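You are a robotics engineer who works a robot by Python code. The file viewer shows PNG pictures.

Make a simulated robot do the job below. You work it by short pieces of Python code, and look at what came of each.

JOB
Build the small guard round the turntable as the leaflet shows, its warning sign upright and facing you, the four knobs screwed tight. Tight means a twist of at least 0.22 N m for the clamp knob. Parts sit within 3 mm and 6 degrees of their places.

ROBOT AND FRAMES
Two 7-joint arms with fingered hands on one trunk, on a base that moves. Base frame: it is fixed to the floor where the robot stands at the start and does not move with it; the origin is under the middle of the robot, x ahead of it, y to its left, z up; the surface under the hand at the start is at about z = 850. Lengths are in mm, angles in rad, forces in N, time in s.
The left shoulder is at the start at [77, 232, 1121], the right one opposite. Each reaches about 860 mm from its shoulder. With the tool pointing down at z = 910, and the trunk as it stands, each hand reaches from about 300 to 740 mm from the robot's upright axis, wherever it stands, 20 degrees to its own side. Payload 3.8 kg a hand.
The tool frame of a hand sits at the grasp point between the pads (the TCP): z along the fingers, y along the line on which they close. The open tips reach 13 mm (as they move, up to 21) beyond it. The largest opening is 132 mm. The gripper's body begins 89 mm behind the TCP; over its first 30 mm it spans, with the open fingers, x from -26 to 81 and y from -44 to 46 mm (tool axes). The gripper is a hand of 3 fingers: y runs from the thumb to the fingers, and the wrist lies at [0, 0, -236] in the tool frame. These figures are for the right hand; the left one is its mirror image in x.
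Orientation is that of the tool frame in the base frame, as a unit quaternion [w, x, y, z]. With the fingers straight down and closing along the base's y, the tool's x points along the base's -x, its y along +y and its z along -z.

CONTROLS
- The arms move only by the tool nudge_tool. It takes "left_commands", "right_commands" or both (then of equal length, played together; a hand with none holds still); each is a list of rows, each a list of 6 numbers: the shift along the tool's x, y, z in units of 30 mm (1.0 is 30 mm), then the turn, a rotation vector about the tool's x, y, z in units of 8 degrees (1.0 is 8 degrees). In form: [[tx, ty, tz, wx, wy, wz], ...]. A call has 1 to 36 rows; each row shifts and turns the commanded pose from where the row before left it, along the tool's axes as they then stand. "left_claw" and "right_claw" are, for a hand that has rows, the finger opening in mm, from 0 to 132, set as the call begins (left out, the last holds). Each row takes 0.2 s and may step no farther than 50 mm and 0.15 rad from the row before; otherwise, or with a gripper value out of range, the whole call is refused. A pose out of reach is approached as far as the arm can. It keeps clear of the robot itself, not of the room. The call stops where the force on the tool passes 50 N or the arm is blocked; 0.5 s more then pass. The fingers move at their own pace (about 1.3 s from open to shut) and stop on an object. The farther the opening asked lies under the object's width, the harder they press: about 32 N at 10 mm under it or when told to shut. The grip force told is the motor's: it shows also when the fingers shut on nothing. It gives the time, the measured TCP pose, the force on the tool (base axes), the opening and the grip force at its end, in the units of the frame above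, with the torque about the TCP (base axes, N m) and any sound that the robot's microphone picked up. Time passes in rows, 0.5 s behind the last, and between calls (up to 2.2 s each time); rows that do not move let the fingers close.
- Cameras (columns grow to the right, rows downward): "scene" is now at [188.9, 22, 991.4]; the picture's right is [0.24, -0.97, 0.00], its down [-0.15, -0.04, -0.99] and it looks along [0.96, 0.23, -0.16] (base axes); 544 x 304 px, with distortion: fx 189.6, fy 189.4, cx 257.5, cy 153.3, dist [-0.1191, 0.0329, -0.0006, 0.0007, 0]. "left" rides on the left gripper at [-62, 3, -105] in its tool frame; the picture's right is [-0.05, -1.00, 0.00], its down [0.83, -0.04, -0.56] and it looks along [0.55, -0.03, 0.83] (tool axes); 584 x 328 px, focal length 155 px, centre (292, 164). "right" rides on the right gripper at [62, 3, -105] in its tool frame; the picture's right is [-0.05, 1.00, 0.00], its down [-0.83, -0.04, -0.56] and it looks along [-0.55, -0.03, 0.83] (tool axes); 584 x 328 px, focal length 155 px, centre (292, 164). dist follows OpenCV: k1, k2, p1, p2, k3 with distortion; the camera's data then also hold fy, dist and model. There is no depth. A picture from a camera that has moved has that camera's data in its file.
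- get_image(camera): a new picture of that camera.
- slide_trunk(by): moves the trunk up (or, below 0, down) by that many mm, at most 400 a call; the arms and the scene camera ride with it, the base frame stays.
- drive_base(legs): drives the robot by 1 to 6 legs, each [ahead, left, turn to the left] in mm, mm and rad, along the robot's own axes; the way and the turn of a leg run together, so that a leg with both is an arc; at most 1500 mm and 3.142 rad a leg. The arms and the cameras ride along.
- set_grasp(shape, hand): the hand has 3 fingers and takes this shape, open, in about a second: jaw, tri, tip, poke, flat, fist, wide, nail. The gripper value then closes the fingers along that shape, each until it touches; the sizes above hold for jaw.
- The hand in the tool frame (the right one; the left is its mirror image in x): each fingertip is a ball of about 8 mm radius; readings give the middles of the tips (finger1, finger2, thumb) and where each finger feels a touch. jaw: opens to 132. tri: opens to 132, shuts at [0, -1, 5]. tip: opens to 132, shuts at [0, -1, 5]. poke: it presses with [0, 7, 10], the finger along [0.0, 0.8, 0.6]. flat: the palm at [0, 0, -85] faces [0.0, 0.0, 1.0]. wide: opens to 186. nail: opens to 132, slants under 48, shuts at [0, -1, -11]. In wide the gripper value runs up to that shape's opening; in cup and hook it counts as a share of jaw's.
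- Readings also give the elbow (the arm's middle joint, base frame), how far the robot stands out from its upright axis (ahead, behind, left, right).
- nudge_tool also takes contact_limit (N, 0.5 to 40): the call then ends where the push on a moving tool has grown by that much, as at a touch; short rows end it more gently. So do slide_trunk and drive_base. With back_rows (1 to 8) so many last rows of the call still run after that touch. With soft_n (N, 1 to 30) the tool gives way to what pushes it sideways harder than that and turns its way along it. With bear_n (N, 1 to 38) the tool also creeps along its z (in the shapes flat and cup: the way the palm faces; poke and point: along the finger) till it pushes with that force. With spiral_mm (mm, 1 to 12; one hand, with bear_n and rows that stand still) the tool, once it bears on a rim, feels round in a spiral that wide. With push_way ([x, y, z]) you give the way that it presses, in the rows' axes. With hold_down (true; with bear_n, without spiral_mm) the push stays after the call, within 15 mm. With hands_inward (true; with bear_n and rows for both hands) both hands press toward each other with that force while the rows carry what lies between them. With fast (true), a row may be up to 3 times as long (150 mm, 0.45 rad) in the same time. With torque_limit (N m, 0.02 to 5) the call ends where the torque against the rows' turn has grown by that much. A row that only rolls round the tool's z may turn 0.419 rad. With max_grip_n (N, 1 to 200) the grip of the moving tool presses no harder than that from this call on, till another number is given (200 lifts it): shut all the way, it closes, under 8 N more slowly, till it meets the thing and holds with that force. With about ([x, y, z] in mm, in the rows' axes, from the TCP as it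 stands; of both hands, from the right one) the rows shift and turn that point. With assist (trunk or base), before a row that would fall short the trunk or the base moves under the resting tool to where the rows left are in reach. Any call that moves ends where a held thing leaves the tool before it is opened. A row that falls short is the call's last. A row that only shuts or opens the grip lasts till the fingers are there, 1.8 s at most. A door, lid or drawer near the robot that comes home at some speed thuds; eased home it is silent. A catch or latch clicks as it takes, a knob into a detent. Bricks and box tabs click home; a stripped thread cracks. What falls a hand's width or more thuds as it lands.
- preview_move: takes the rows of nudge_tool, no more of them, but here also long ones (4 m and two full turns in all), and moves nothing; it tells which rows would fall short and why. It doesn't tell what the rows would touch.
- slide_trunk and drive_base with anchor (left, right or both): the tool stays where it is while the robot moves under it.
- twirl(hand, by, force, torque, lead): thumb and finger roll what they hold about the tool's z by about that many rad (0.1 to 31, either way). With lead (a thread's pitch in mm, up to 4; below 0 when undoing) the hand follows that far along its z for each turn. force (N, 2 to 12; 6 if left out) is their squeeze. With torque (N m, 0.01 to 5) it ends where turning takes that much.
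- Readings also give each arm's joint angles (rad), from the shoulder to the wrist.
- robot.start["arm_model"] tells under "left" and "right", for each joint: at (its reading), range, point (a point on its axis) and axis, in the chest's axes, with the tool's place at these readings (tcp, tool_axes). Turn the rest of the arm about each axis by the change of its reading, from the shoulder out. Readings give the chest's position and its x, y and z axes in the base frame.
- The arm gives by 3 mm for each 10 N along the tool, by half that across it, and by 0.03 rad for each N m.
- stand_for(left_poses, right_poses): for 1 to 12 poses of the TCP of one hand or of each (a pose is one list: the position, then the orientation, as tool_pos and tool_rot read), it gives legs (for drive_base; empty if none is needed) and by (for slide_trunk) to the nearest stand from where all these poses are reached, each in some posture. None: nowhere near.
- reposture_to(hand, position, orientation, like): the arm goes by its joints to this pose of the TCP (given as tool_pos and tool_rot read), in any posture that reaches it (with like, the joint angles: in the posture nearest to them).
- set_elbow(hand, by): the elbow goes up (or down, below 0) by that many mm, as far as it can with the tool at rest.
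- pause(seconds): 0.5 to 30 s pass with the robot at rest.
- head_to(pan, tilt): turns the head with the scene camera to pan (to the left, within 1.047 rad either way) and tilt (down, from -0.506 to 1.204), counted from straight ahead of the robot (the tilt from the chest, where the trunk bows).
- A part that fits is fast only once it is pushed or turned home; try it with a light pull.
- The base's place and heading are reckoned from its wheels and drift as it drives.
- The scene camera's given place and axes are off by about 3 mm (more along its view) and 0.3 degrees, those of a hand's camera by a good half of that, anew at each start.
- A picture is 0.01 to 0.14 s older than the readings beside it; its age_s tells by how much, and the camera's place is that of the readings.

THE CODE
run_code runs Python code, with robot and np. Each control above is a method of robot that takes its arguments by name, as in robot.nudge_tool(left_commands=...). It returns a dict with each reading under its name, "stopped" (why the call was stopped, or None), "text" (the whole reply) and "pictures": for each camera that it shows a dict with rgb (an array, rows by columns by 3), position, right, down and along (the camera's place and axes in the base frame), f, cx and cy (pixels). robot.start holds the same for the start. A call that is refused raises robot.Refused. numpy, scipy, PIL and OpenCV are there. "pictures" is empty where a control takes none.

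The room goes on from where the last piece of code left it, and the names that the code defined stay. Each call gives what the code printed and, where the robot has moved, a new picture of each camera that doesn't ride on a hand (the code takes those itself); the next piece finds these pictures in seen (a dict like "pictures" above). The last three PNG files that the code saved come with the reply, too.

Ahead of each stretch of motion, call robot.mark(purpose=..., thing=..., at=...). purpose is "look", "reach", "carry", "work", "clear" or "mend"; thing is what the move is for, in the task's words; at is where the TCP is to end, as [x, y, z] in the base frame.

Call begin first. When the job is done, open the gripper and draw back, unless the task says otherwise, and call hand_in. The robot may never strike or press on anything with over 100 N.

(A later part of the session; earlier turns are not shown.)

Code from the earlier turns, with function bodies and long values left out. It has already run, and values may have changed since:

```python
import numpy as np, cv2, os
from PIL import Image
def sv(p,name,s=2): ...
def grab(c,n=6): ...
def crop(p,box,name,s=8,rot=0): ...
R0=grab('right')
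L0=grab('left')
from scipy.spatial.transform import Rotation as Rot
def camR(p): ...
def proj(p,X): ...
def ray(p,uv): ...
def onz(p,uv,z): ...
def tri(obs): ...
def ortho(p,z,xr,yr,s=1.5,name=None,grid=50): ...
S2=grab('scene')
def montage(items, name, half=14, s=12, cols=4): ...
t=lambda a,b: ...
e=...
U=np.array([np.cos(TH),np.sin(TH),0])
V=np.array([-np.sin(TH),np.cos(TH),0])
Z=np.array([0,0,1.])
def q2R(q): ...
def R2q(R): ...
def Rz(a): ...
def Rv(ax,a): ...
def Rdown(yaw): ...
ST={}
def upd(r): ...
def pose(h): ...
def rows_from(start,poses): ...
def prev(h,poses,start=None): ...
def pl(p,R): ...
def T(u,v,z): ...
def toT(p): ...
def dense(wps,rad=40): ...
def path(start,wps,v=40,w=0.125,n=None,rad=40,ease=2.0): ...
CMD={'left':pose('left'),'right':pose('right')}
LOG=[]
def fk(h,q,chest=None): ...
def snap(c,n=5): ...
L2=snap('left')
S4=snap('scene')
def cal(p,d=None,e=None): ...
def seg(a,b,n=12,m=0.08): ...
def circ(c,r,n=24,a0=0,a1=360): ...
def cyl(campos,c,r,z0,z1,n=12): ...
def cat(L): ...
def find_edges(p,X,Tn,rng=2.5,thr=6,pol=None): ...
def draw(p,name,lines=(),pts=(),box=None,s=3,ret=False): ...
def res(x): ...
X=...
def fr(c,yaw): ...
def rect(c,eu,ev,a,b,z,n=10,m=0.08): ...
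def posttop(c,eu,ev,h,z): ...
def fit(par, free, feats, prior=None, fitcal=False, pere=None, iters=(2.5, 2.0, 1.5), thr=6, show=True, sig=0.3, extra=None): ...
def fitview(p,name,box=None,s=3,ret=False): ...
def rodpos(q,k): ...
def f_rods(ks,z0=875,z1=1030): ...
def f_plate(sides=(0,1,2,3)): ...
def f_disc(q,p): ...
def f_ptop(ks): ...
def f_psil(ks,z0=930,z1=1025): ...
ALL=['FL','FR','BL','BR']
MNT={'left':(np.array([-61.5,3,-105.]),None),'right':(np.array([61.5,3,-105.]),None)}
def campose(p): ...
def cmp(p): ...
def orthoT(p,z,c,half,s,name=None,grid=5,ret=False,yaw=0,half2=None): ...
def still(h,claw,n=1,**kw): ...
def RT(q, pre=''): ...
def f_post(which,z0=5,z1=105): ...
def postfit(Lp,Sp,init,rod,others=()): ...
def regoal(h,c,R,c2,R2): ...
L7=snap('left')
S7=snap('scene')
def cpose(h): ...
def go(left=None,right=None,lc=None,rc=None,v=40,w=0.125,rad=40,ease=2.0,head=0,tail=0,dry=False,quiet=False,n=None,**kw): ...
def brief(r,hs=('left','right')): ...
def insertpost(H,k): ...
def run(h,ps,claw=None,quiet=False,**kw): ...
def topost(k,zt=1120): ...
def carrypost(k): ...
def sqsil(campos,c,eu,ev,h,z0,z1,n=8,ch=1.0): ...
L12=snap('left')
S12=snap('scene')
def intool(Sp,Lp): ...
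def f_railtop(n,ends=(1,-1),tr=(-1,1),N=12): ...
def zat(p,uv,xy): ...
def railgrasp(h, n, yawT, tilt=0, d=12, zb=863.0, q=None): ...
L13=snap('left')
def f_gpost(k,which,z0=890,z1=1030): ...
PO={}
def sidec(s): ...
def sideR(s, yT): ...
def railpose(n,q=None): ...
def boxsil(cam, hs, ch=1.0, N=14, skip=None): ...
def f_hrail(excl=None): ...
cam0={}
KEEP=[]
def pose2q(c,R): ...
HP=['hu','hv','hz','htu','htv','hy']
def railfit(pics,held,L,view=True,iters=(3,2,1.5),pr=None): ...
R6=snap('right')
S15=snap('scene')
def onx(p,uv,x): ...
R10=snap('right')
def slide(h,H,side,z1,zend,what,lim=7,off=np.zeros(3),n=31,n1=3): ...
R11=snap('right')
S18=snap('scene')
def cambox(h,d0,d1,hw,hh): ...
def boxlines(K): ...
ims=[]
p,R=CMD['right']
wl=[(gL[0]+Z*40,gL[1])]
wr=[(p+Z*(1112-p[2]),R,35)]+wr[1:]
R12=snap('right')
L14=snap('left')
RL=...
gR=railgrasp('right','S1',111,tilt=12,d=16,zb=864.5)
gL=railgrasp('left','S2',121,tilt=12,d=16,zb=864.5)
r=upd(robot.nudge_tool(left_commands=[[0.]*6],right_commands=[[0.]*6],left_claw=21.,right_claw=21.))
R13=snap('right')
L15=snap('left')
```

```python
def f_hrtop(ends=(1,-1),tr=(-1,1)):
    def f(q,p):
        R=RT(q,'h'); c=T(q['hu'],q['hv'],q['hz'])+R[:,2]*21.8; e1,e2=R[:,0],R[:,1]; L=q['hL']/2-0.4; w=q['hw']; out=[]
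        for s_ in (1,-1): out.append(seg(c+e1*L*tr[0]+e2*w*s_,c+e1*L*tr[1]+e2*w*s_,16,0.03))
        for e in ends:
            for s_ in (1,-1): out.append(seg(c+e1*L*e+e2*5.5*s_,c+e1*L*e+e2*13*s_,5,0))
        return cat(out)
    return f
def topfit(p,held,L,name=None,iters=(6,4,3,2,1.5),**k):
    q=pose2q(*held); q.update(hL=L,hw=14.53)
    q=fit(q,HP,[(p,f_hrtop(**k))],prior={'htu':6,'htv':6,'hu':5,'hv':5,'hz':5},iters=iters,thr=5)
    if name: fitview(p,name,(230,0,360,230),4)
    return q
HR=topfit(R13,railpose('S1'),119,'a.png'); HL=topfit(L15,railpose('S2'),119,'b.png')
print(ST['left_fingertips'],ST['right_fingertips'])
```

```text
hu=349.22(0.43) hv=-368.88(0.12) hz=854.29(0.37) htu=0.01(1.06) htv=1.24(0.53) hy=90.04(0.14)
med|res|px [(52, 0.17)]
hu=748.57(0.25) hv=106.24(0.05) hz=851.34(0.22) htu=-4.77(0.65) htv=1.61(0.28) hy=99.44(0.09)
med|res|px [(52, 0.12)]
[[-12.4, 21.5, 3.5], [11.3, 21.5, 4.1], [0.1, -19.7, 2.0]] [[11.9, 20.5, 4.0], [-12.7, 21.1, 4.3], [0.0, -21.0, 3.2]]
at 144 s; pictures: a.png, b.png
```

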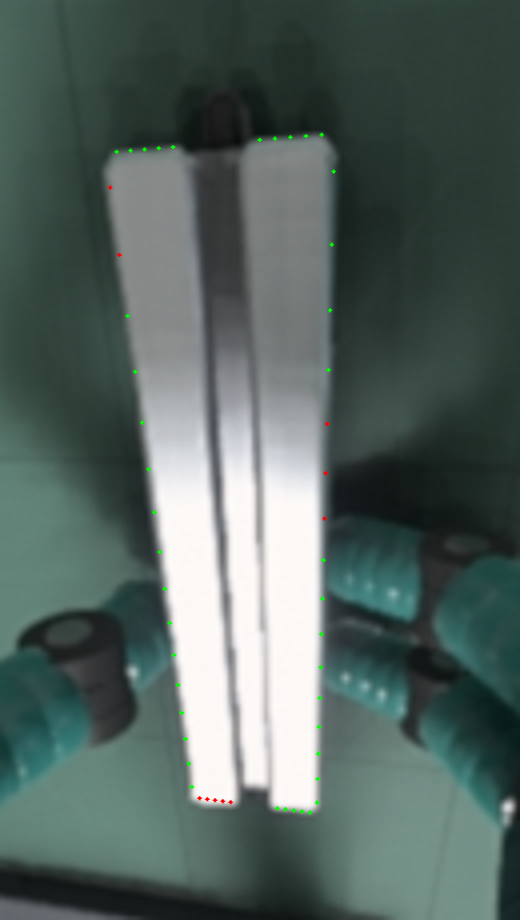

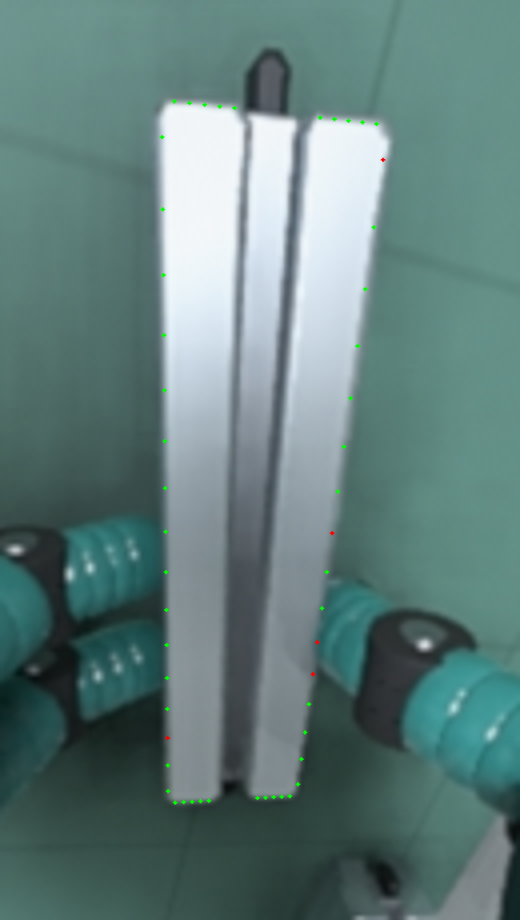

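```python
q0=pose2q(*railpose('S1')); q0.update(htu=-7,hz=853,hu=350)
HR=topfit(R13,(T(q0['hu'],q0['hv'],q0['hz']),RT(q0,'h')),119,None,iters=(4,3,2,1.5))
def hp(H): return T(H['hu'],H['hv'],H['hz']),RT(H,'h')
hovR=regoal('right',*railpose('S1'),sidec('R')+Z*1046,sideR('R',0)); hovL=regoal('left',*railpose('S2'),sidec('L')+Z*1046,sideR('L',0))
p,R=CMD['right']; pl_,Rl=CMD['left']
wr=[(p+Z*30,R,20),(p+Z*(1112-p[2])+T(15,0,0),Rz(-45)@R,70),(hovR[0]+Z*45-V*25,hovR[1],25),hovR]
wl=[(pl_+Z*30,Rl,20),(T(690,95,1000),Rz(-25)@Rl,80),(T(580,60,1115),Rz(-70)@Rl,60),(hovL[0]+Z*48+U*25,hovL[1],25),hovL]
assert go(left=wl,right=wr,dry=True)
relR=(R.T@(hp(HR)[0]-p),R.T@hp(HR)[1]); relL=(Rl.T@(hp(HL)[0]-pl_),Rl.T@hp(HL)[1])
robot.mark(purpose="carry",thing="short lower rails",at=hovR[0].tolist())
r=go(left=wl,right=wr,ease=2.5)
R14=snap('right'); L16=snap('left'); S20=snap('scene'); sv(R14,'a.png',2); sv(L16,'b.png',2); sv(S20,'c.png',3)
```

```text
hu=350.38(0.32) hv=-368.60(0.08) hz=853.73(0.33) htu=-2.89(0.77) htv=-0.00(0.42) hy=90.28(0.12)
med|res|px [(52, 0.25)]
19 rows: every row is in reach
 left at [ 395.7   16.8 1063.1]  (goal-at [2.2 0.1 1.5], rot [ 0.08 -0.1  -0.29])
 right at [ 432.3 -201.  1063.8]  (goal-at [-1.9 -0.1  1.7], rot [ 0.04  0.01 -0.19])
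  t=148.8 left F=[-0.2 -0.2 -0.8] M=[ 0.01 -0.01 -0.02] w=29.5 g=27.9 q=[2.32, 1.5, -1.29, 2.25, -1.01, 1.47, 0.11] elb=[ 400.  360. 1246.] right F=[-1.1  0.4 -1.5] M=[-0.02  0.01  0.03] w=28.6 g=24.7 q=[2.46, 0.74, -1.51, 1.55, 1.97, -1.74, -0.65] elb=[ 234. -378. 1279.]
    > left_touch: [[-11.8, 16.6, 5.1], [12.2, 16.8, 4.6], [0.5, -14.8, 1.9]]
    > right_touch: [[12.4, 16.0, 4.0], [-12.8, 16.0, 4.7], [-0.5, -15.1, 1.5]]
at 149 s; pictures: scene, a.png, b.png, c.png
```

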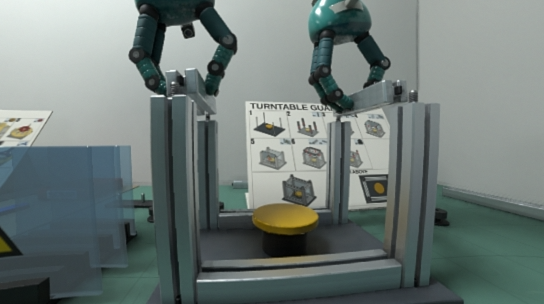

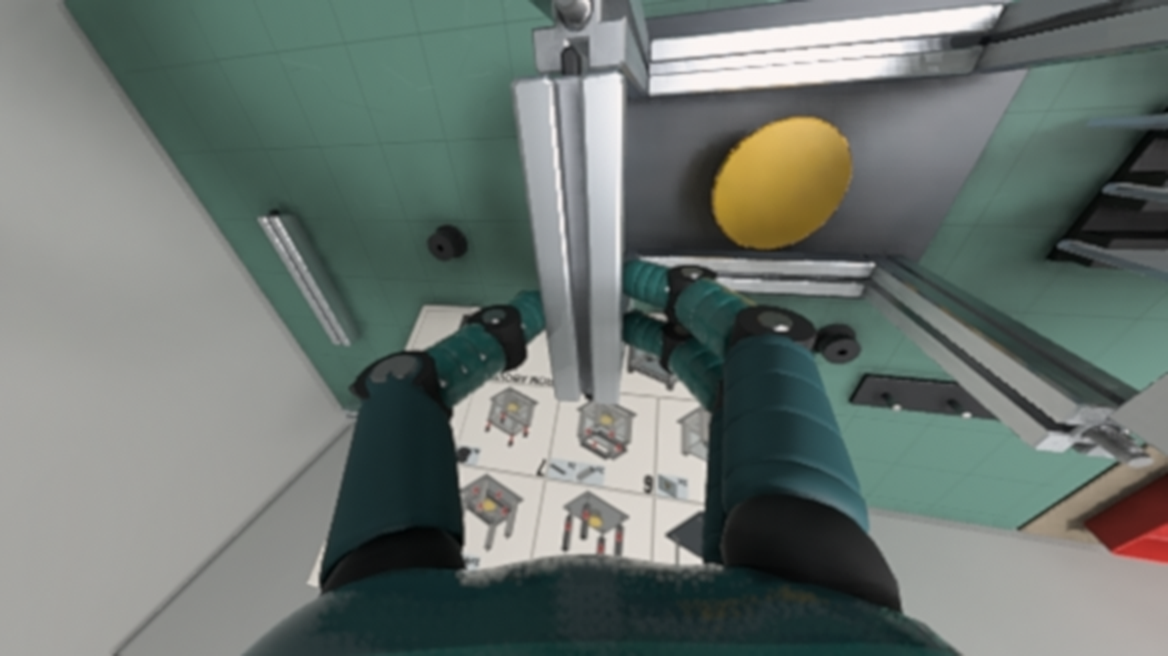

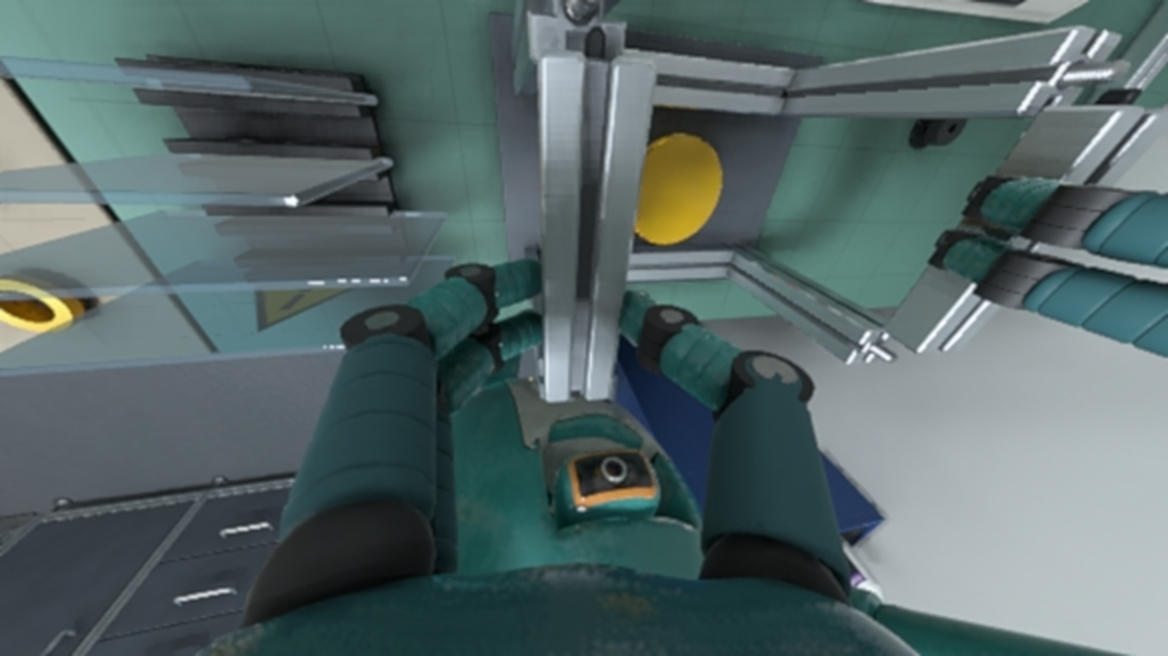

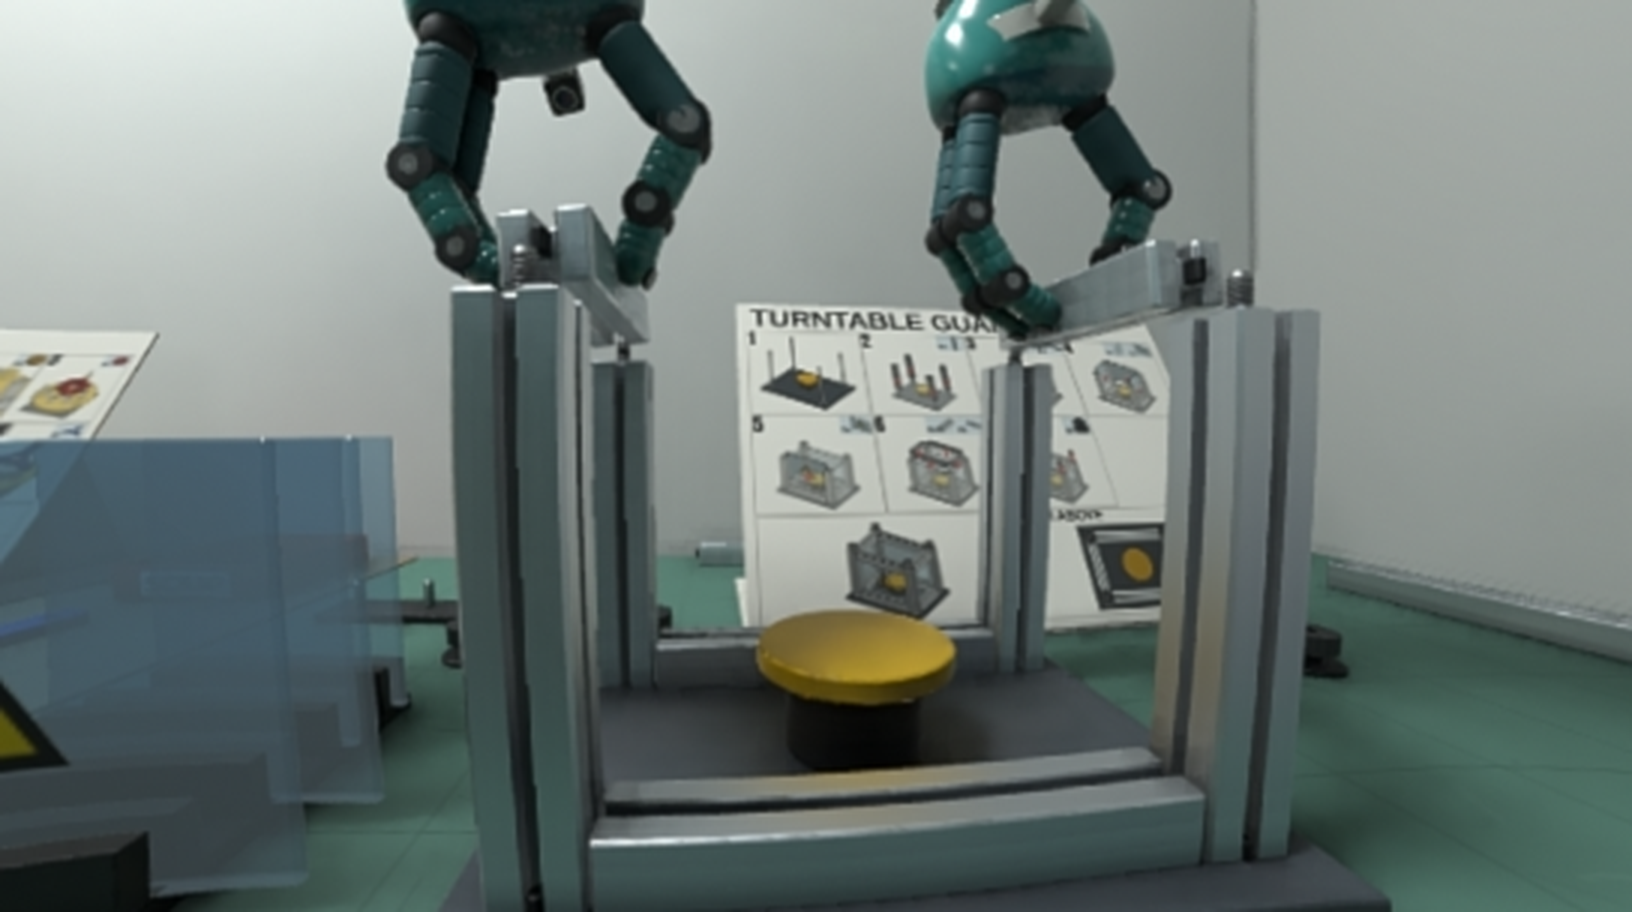

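```python
def held(h,rel): p,R=cpose(h); return p+R@rel[0],R@rel[1]
def railfit2(ph,others,hd,L,iters=(4,3,2,1.5),name=None,**k):
    q=pose2q(*hd); q.update(hL=L,hw=14.53,hw2=15,hh=11)
    def wrap(f): return lambda q,p: f(dict(q,hw=q['hw2']),p)
    F=[(ph,f_hrtop(**k))]+[(p,wrap(f_hrail())) for p in others]
    q=fit(q,HP+['hw'],F,prior={'htu':4,'htv':4,'hu':5,'hv':5,'hz':5,'hw':.2},iters=iters,thr=4)
    if name:
        ims=[]
        for p,f in F:
            X,_=f(q,cal(p)); uv=proj(cal(p),X); H_,W_=p['rgb'].shape[:2]
            b=[max(uv[:,0].min()-15,0),max(uv[:,1].min()-25,0),min(uv[:,0].max()+15,W_),min(uv[:,1].max()+20,H_)]; b=np.round(b)
            im=fitview(p,None,b,700/(b[3]-b[1]),True); ims.append(cv2.resize(im,(min(im.shape[1],900),700)))
        Image.fromarray(np.hstack(ims)).save(name)
    return q
HR=railfit2(R14,[S20,L16],held('right',relR),119,name='a.png')
HL=railfit2(L16,[S20],held('left',relL),119,name='b.png')
print(toT(sidec('R')),toT(sidec('L')))
```

```text
hu=416.05(0.06) hv=-201.90(0.18) hz=1045.82(0.09) htu=-0.69(0.11) htv=1.27(0.48) hy=0.56(0.11) hw=14.72(0.06)
med|res|px [(41, 0.24), (43, 0.3), (37, 0.69)]
Traceback (most recent call last):
  File "code47", line 15, in <module>
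    HR=railfit2(R14,[S20,L16],held('right',relR),119,name='a.png')
  File "code47", line 12, in railfit2
    im=fitview(p,None,b,700/(b[3]-b[1]),True); ims.append(cv2.resize(im,(min(im.shape[1],900),700)))
  File "code12", line 59, in fitview
    return draw(cp[id(p)],name,pts=pts,box=box,s=s,ret=ret)
  File "code11", line 43, in draw
    H,W=p['rgb'].shape[:2]; box=box or (0,0,W,H); box=[int(round(b)) for b in box]
                                ^^^^^^^^^^^^^^^^
ValueError: The truth value of an array with more than one element is ambiguous. Use a.any() or a.all()
at 149 s; pictures: none, as the robot has not moved
```

```python
_draw=draw
def draw(p,name,lines=(),pts=(),box=None,s=3,ret=False): return _draw(p,name,lines,pts,None if box is None else list(box),s,ret)
HR=railfit2(R14,[S20,L16],held('right',relR),119,name='a.png')
HL=railfit2(L16,[S20],held('left',relL),119,name='b.png')
print(toT(sidec('R')),toT(sidec('L')))
```

```text
hu=416.05(0.06) hv=-201.90(0.18) hz=1045.82(0.09) htu=-0.69(0.11) htv=1.27(0.48) hy=0.56(0.11) hw=14.72(0.06)
med|res|px [(41, 0.24), (43, 0.3), (37, 0.69)]
hu=410.90(0.06) hv=14.82(0.19) hz=1045.39(0.12) htu=1.34(0.13) htv=4.83(0.57) hy=0.00(0.08) hw=14.86(0.07)
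med|res|px [(51, 0.61), (43, 0.25)]
[ 414.34625291 -203.25004701    0.        ] [413.09757283  16.74978252   0.        ]
at 149 s; pictures: a.png, b.png
```

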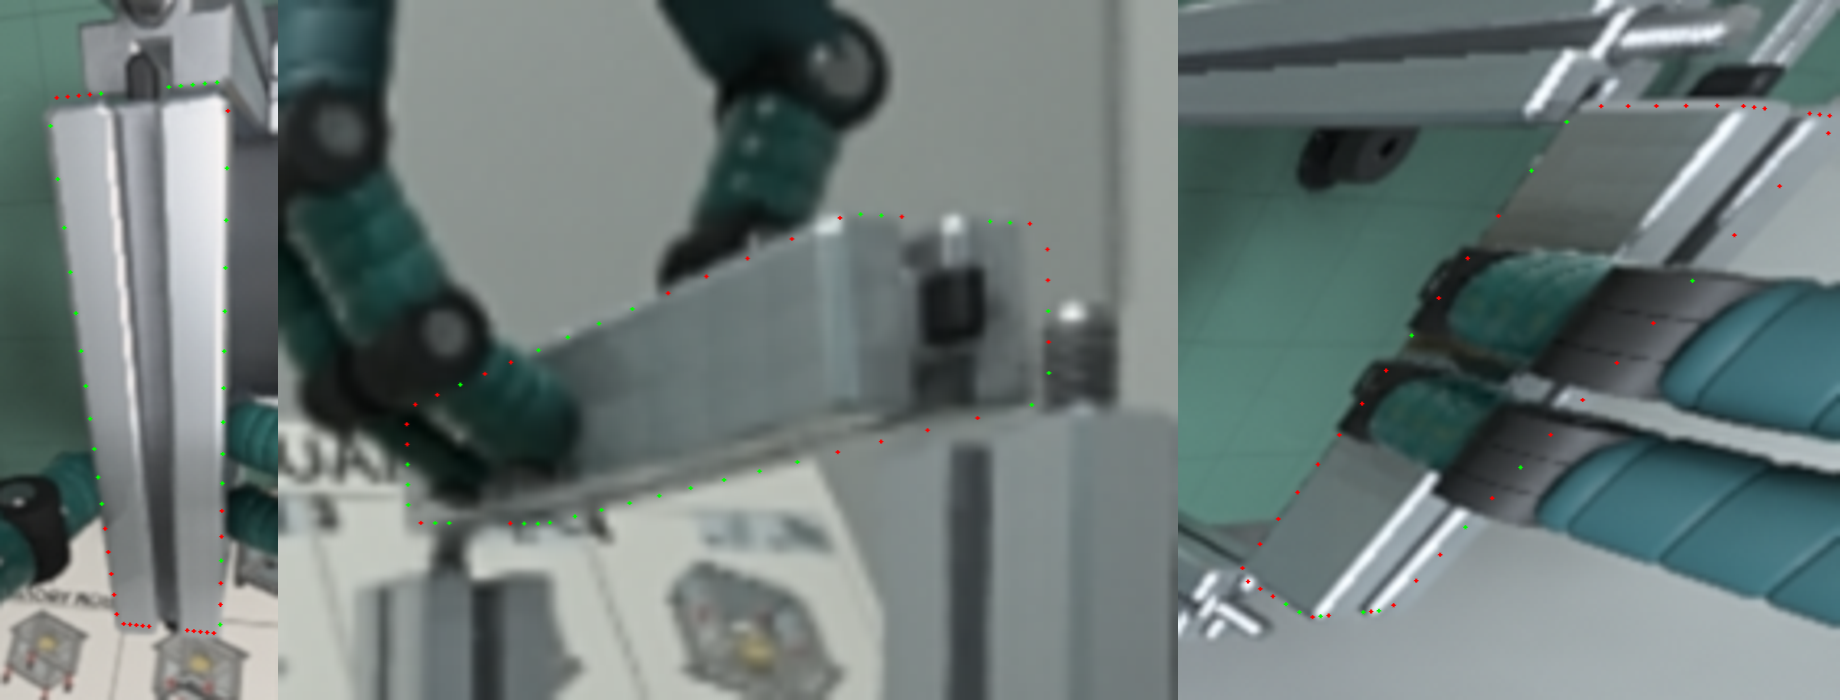

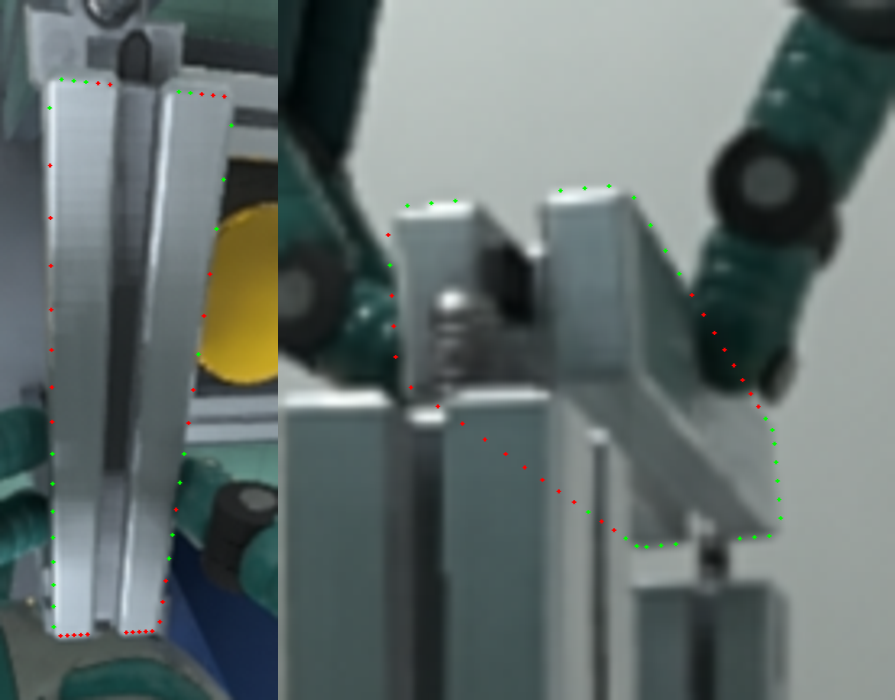

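```python
def f_near(k,side_dir):
    # inner half of a post top, incl. slot edges, as seen by the hand camera
    def f(q,p):
        c,eu,ev=fr((q[k+'u'],q[k+'v']),q[k+'y']); d=eu*side_dir[0]+ev*side_dir[1]; l=np.cross(Z,d); z=Z*(1036.5-0.5); out=[]
        for s_ in (1,-1):
            out.append(seg(c+l*s_*14.5+d*5+z,c+l*s_*14.5+d*10+z,5,0)); out.append(seg(c+l*s_*3.5+d*8+z,c+l*s_*3.5+d*11+z,3,0))
            out.append(seg(c+l*s_*7+d*3.5+z,c+l*s_*13+d*3.5+z,4,0))
        out.append(seg(c+l*2+d*7+z,c-l*2+d*7+z,3,0))
        return cat(out)
    return f
HR1=topfit(R14,held('right',relR),119,None,iters=(3,2,1.5)); a=fitview(R14,None,(240,0,340,210),5,True)
HL1=topfit(L16,held('left',relL),119,None,iters=(3,2,1.5)); b=fitview(L16,None,(250,0,350,210),5,True)
Image.fromarray(np.hstack([a,b])).save('a.png')
q=fit(PO,['FRu','FRv'],[(R14,f_near('FR',(1,0)))],iters=(2.5,2,1.5),thr=4); a=fitview(R14,None,(250,0,330,50),10,True)
q=fit(PO,['BLu','BLv'],[(L16,f_near('BL',(-1,0)))],iters=(2.5,2,1.5),thr=4); b=fitview(L16,None,(250,0,330,50),10,True)
Image.fromarray(np.hstack([a,b])).save('b.png')
print(PO)
def raillines(H):
    c,R=hp(H); L=H['hL']/2
    K=np.array([c+R@[a*L,b*15,z] for z in (0,22) for a,b in((-1,-1),(-1,1),(1,1),(1,-1))]); return boxlines(K)
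draw(cal(S20),'c.png',raillines(HR1)+raillines(HL1),box=(150,55,430,130),s=6)
```

```text
hu=416.60(0.06) hv=-203.13(0.31) hz=1046.76(0.23) htu=-2.86(0.33) htv=5.18(0.77) hy=0.86(0.11)
med|res|px [(49, 0.16)]
hu=411.29(0.08) hv=15.46(0.28) hz=1047.37(0.36) htu=0.38(0.46) htv=5.35(0.69) hy=0.83(0.10)
med|res|px [(48, 0.25)]
FRu=339.35(0.06) FRv=-205.30(0.09)
med|res|px [(24, 0.31)]
BLu=488.02(0.07) BLv=18.23(0.08)
med|res|px [(24, 0.39)]
{'FLu': np.float64(338.07201215231095), 'FLv': np.float64(16.32395072221815), 'FLy': 0.33, 'FLz': 1037, 'FRu': np.float64(339.32069223791206), 'FRv': np.float64(-203.6758788117928), 'FRy': 0.33, 'FRz': 1037, 'BLu': np.float64(488.12313349968), 'BLv': np.float64(17.17561432325569), 'BLy': 0.33, 'BLz': 1037, 'BRu': np.float64(489.37181358528125), 'BRv': np.float64(-202.82421521075528), 'BRy': 0.33, 'BRz': 1037}
at 149 s; pictures: a.png, b.png, c.png
```

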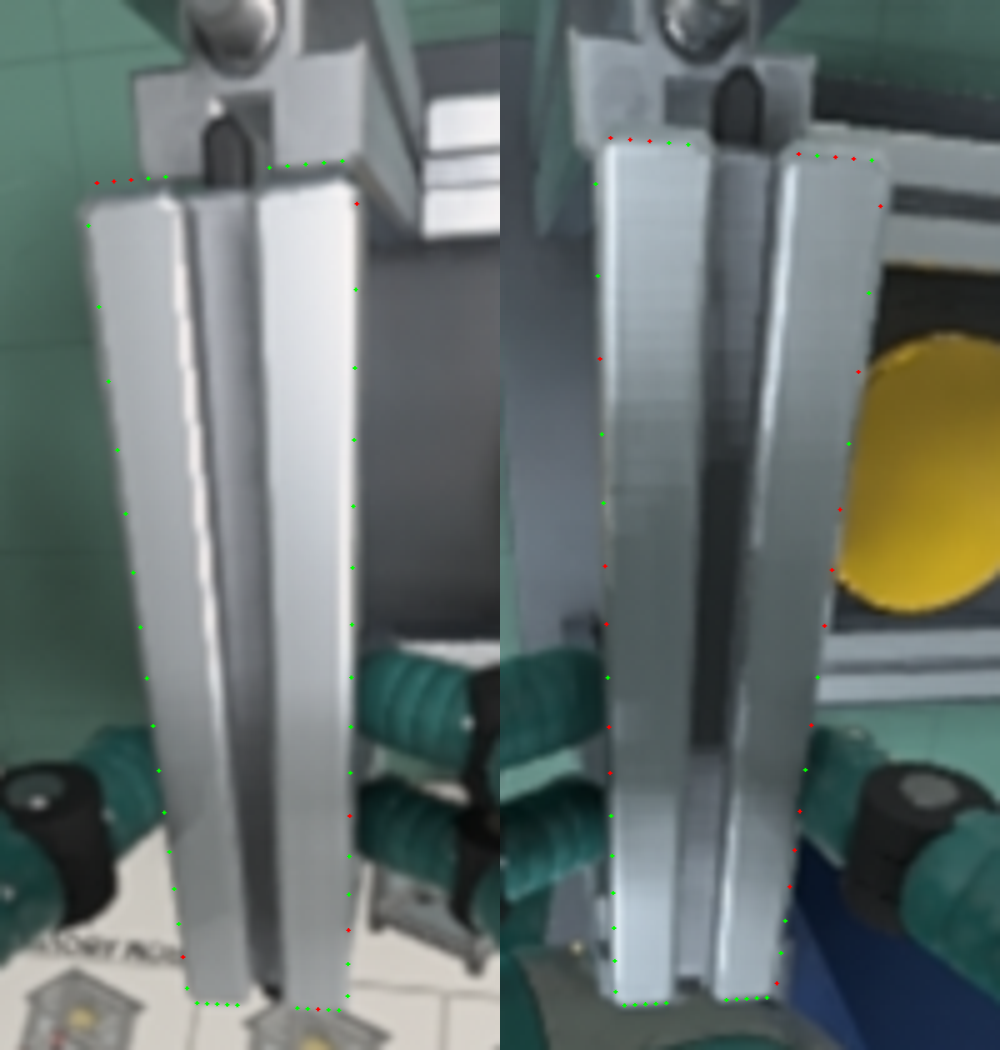

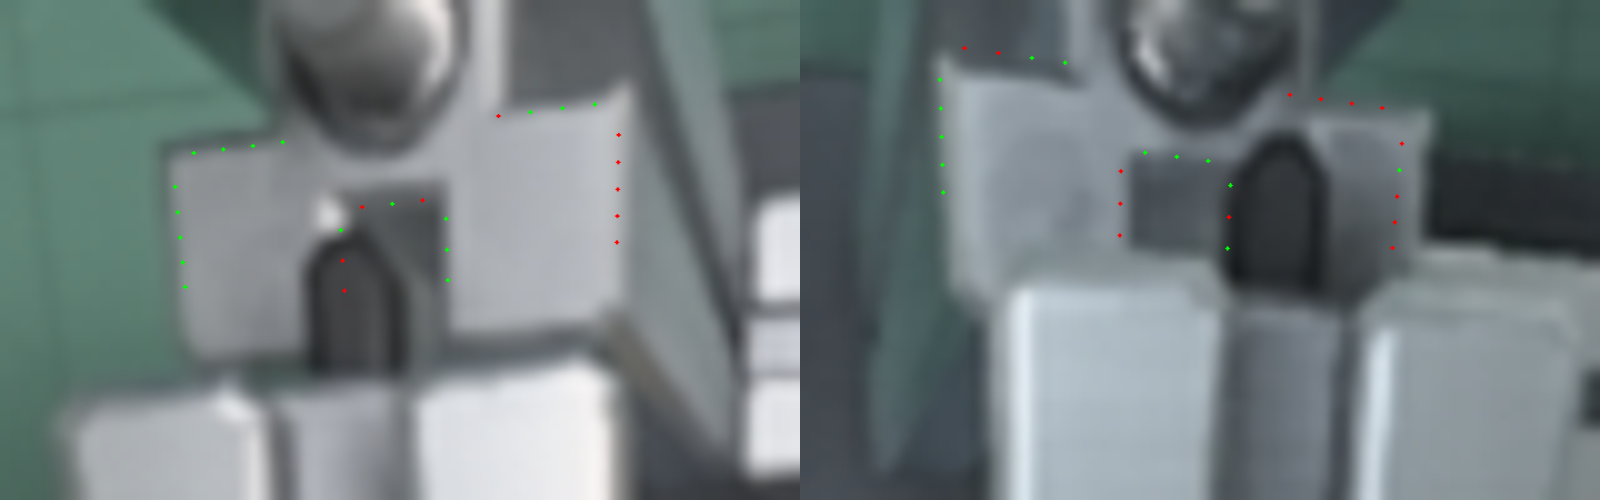

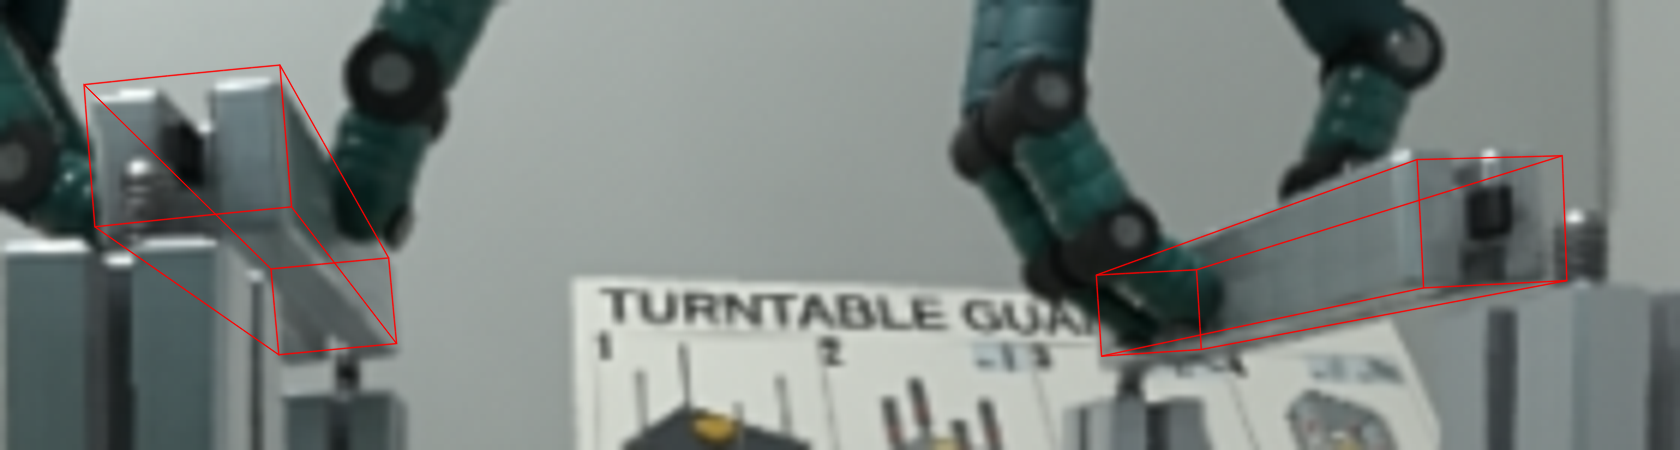

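```python
def sub(f,mask):
    def g(q,p):
        X,Tn=f(q,p)
        if id(g) not in cam0: cam0[id(g)]=mask(proj(p,X))
        m=cam0[id(g)]; return X[m],Tn[m]
    KEEP.append(g); return g
def wrap(f): return lambda q,p: f(dict(q,hw=15.0),p)
def multi(F,name,q,pad=(15,25,15,20)):
    ims=[]
    for p,f in F:
        X,_=f(q,cal(p)); uv=proj(cal(p),X); H_,W_=p['rgb'].shape[:2]
        b=np.round([max(uv[:,0].min()-pad[0],0),max(uv[:,1].min()-pad[1],0),min(uv[:,0].max()+pad[2],W_),min(uv[:,1].max()+pad[3],H_)])
        im=fitview(p,None,b,800/(b[3]-b[1]),True); ims.append(cv2.resize(im,(min(im.shape[1],1100),800)))
    Image.fromarray(np.hstack(ims)).save(name)
q=dict(hu=417.3,hv=-202.5,hz=1046,htu=-1.2,htv=4.5,hy=0.8,hL=118,hw=14.6,hh=11)
F=[(R14,f_hrtop()),(S20,sub(wrap(f_hrail()),lambda uv:(uv[:,1]<101)&(uv[:,0]>352)&~((uv[:,0]>404)&(uv[:,1]>88))|(uv[:,1]>105)&(uv[:,0]<380)))]
HR=fit(q,HP+['hw','hL'],F,prior={'htu':4,'htv':4,'hu':5,'hv':5,'hz':5,'hw':.2,'hL':1},iters=(2,1.5,1.2),thr=4,pere=[.4,.4,.4,1,1,1]); multi(F,'a.png',HR)
q=dict(hu=411.1,hv=15.2,hz=1045.6,htu=1.2,htv=5,hy=0.5,hL=118,hw=14.6,hh=11)
F=[(L16,f_hrtop()),(S20,sub(wrap(f_hrail()),lambda uv:(uv[:,1]<80)|(uv[:,1]>97)&(uv[:,0]>196)))]
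HL=fit(q,HP+['hw','hL'],F,prior={'htu':4,'htv':4,'hu':5,'hv':5,'hz':5,'hw':.2,'hL':1},iters=(2,1.5,1.2),thr=4,pere=[.4,.4,.4,1,1,1]); multi(F,'b.png',HL)
q=fit(PO,[k+'v' for k in ALL],[(S20,f_gpost(k,('sil',),985,1033)) for k in ALL],iters=(1.5,1.5))
```

```text
hu=417.98(0.45) hv=-202.29(0.41) hz=1046.42(0.42) htu=-0.47(0.16) htv=2.81(0.57) hy=0.57(0.12) hw=14.55(0.09) hL=119.63(0.54)
med|res|px [(50, 0.23), (31, 0.2)]
 e right [-0.   -0.18  0.19 -0.36 -0.05 -0.05]
 e scene [-0.06 -0.26  0.03 -0.62  0.17  0.32]
hu=410.82(0.45) hv=15.12(0.37) hz=1045.60(0.44) htu=1.32(0.21) htv=4.87(0.48) hy=0.28(0.11) hw=14.65(0.09) hL=119.48(0.64)
med|res|px [(48, 0.22), (26, 0.1)]
 e left [ 0.02 -0.26  0.22 -0.2   0.15 -0.29]
 e scene [-0.07 -0.32 -0.12 -0.39  0.47 -0.11]
FLv=15.44(0.08) FRv=-203.16(0.12) BLv=17.97(0.17) BRv=-203.05(0.16)
med|res|px [(20, 0.22), (18, 0.26), (19, 0.17), (18, 0.13)]
at 149 s; pictures: a.png, b.png
```

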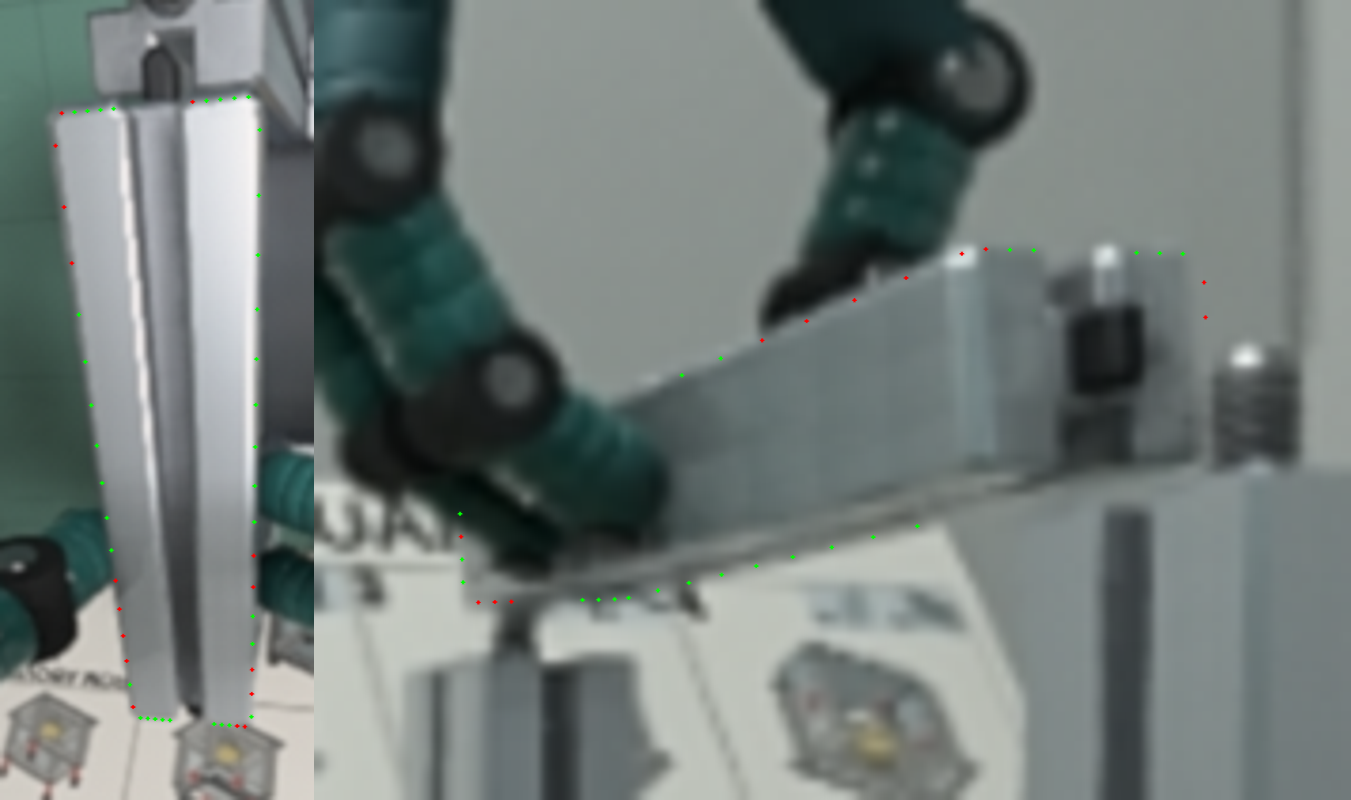

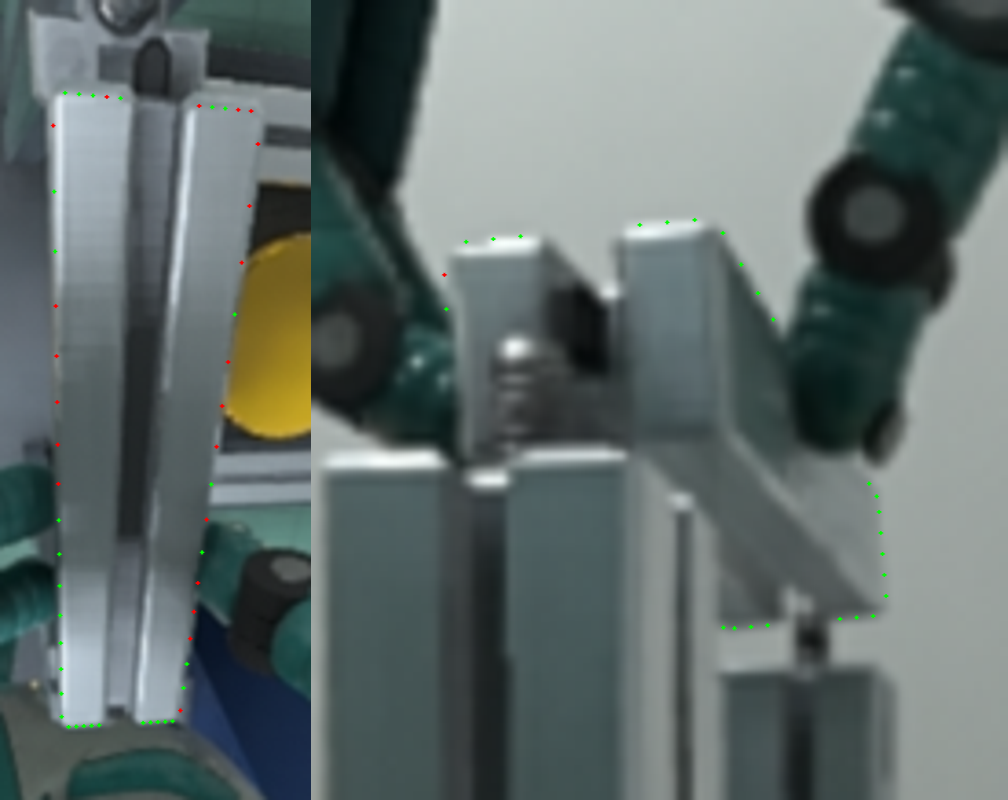

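```python
X,e=tri([(cal(R0),(510.6,47.2)),(cal(S2),t(730,347)),(cal(L0),(235+1130/12,100+905/12))]); print('sign panel corner',toT(X).round(1),e); assert toT(X)[1]>100
def shortpath(h,H,du,dv,dyaw,pitch,unroll):
    c,Rh=hp(H); m=c+Rh[:,2]*11; p,R=CMD[h]
    def at(z,roll):
        D=Rz(dyaw)@Rv(V,-pitch)@Rv(U,roll); m2=m+T(du,dv,z+11-m[2]); return (m2+D@(p-m),D@R)
    g1=at(1041,unroll); g2=at(1012,unroll); g3=at(960,0); g4=at(857,0)
    print(h,'lean',toT(np.degrees(-g1[1][:,2])).round(1),toT(np.degrees(-g4[1][:,2])).round(1))
    return path(CMD[h],[g1],ease=.5,n=3)+path(g1,[g2,g3,g4],n=32,ease=1.5),g4
psR,eR=shortpath('right',HR,-3.4,-1.9,-0.3,-0.6,2.0)
psL,eL=shortpath('left',HL,2.1,0.7,0.4,1.2,2.5)
def run2(pl_,pr_,**kw):
    r=upd(robot.nudge_tool(left_commands=rows_from(CMD['left'],pl_),right_commands=rows_from(CMD['right'],pr_),**kw)); LOG.append(r['text'])
    for h,ps in (('left',pl_),('right',pr_)):
        a,Ra=cpose(h); Rc=ps[-1][1]
        if np.degrees(Rot.from_matrix(Ra@Rc.T).magnitude())>0.8: Rc=Ra
        print(' %s at %s  (goal-at %s)'%(h,toT(a).round(1),toT(ps[-1][0]-a).round(1))); CMD[h]=(a,Rc)
    brief(r); return r
robot.mark(purpose="carry",thing="short lower rails",at=(eR[0]+Z*4).tolist())
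r=run2(psL,psR,contact_limit=7)
R15=snap('right'); L17=snap('left'); S21=snap('scene'); sv(R15,'a.png',2); sv(L17,'b.png',2); sv(S21,'c.png',3)
```

```text
sign panel corner [343.3  95.7 997.4] [[-0.6, 0.7], [-0.9, 0.2], [0.2, 0.2]]
Traceback (most recent call last):
  File "code51", line 1, in <module>
    X,e=tri([(cal(R0),(510.6,47.2)),(cal(S2),t(730,347)),(cal(L0),(235+1130/12,100+905/12))]); print('sign panel corner',toT(X).round(1),e); assert toT(X)[1]>100
                                                                                                                                                    ^^^^^^^^^^^^^
AssertionError
at 149 s; pictures: none, as the robot has not moved
```

```python
def shortpath(h,H,du,dv,dyaw,pitch,unroll,fin=0):
    c,Rh=hp(H); m=c+Rh[:,2]*11; p,R=CMD[h]
    def at(z,roll):
        D=Rz(dyaw)@Rv(V,-pitch)@Rv(U,roll); m2=m+T(du,dv,z+11-m[2]); return (m2+D@(p-m),D@R)
    g1=at(1041,unroll); g2=at(1012,unroll); g3=at(960,fin); g4=at(857,fin)
    print(h,'lean',toT(np.degrees(-g1[1][:,2])).round(1),toT(np.degrees(-g4[1][:,2])).round(1))
    return path(CMD[h],[g1],ease=.5,n=3)+path(g1,[g2,g3,g4],n=32,ease=1.5),g4
psR,eR=shortpath('right',HR,-3.4,-1.9,-0.3,-0.6,2.0)
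psL,eL=shortpath('left',HL,2.1,0.7,0.4,1.2,2.5,0.3)
def run2(pl_,pr_,**kw):
    r=upd(robot.nudge_tool(left_commands=rows_from(CMD['left'],pl_),right_commands=rows_from(CMD['right'],pr_),**kw)); LOG.append(r['text'])
    for h,ps in (('left',pl_),('right',pr_)):
        a,Ra=cpose(h); Rc=ps[-1][1]
        if np.degrees(Rot.from_matrix(Ra@Rc.T).magnitude())>0.8: Rc=Ra
        print(' %s at %s  (goal-at %s)'%(h,toT(a).round(1),toT(ps[-1][0]-a).round(1))); CMD[h]=(a,Rc)
    brief(r); return r
assert 8<np.degrees(-psR[3][1][:,2]@V)<11
robot.mark(purpose="carry",thing="short lower rails",at=(eR[0]+Z*4).tolist())
r=run2(psL,psR,contact_limit=7)
R15=snap('right'); L17=snap('left'); S21=snap('scene'); sv(R15,'a.png',2); sv(L17,'b.png',2); sv(S21,'c.png',3)
```

```text
right lean [ 0.6  9.9 56.4] [ 0.6 11.9 56. ]
left lean [-1.3  9.4 56.5] [-1.3 11.6 56.1]
 left at [397.1  16.8 896.6]  (goal-at [  0.6   0.6 -22.4])
 right at [ 429.3 -203.2  894.6]  (goal-at [ -0.3   0.2 -20.3])
  t=156.8 left F=[-3.   0.4 -0.2] M=[ 0.01 -0.08 -0.03] w=28.6 g=25.6 q=[1.99, 1.45, -1.49, 2.45, -1.52, 1.16, 0.25] elb=[ 425.  353. 1186.] right F=[ 0.4  0.6 -1. ] M=[ 0.01 -0.04  0.01] w=28.3 g=22.9 q=[2.21, 0.68, -1.64, 1.71, 1.74, -1.48, -0.49] elb=[ 264. -390. 1200.]
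    > left_touch: [[-11.2, 15.0, 3.8], [12.7, 15.0, 4.3], [0.0, -15.7, 3.5]]
    > right_touch: [[11.1, 15.0, 5.1], [-12.7, 14.7, 4.7], [0.2, -15.4, 3.3]]
    > stopped in row 32 (left hand): the force on the tool changed by as much as was asked; the commanded pose now lies on the row's line, as far along as the tool got
at 157 s; pictures: scene, a.png, b.png, c.png
```

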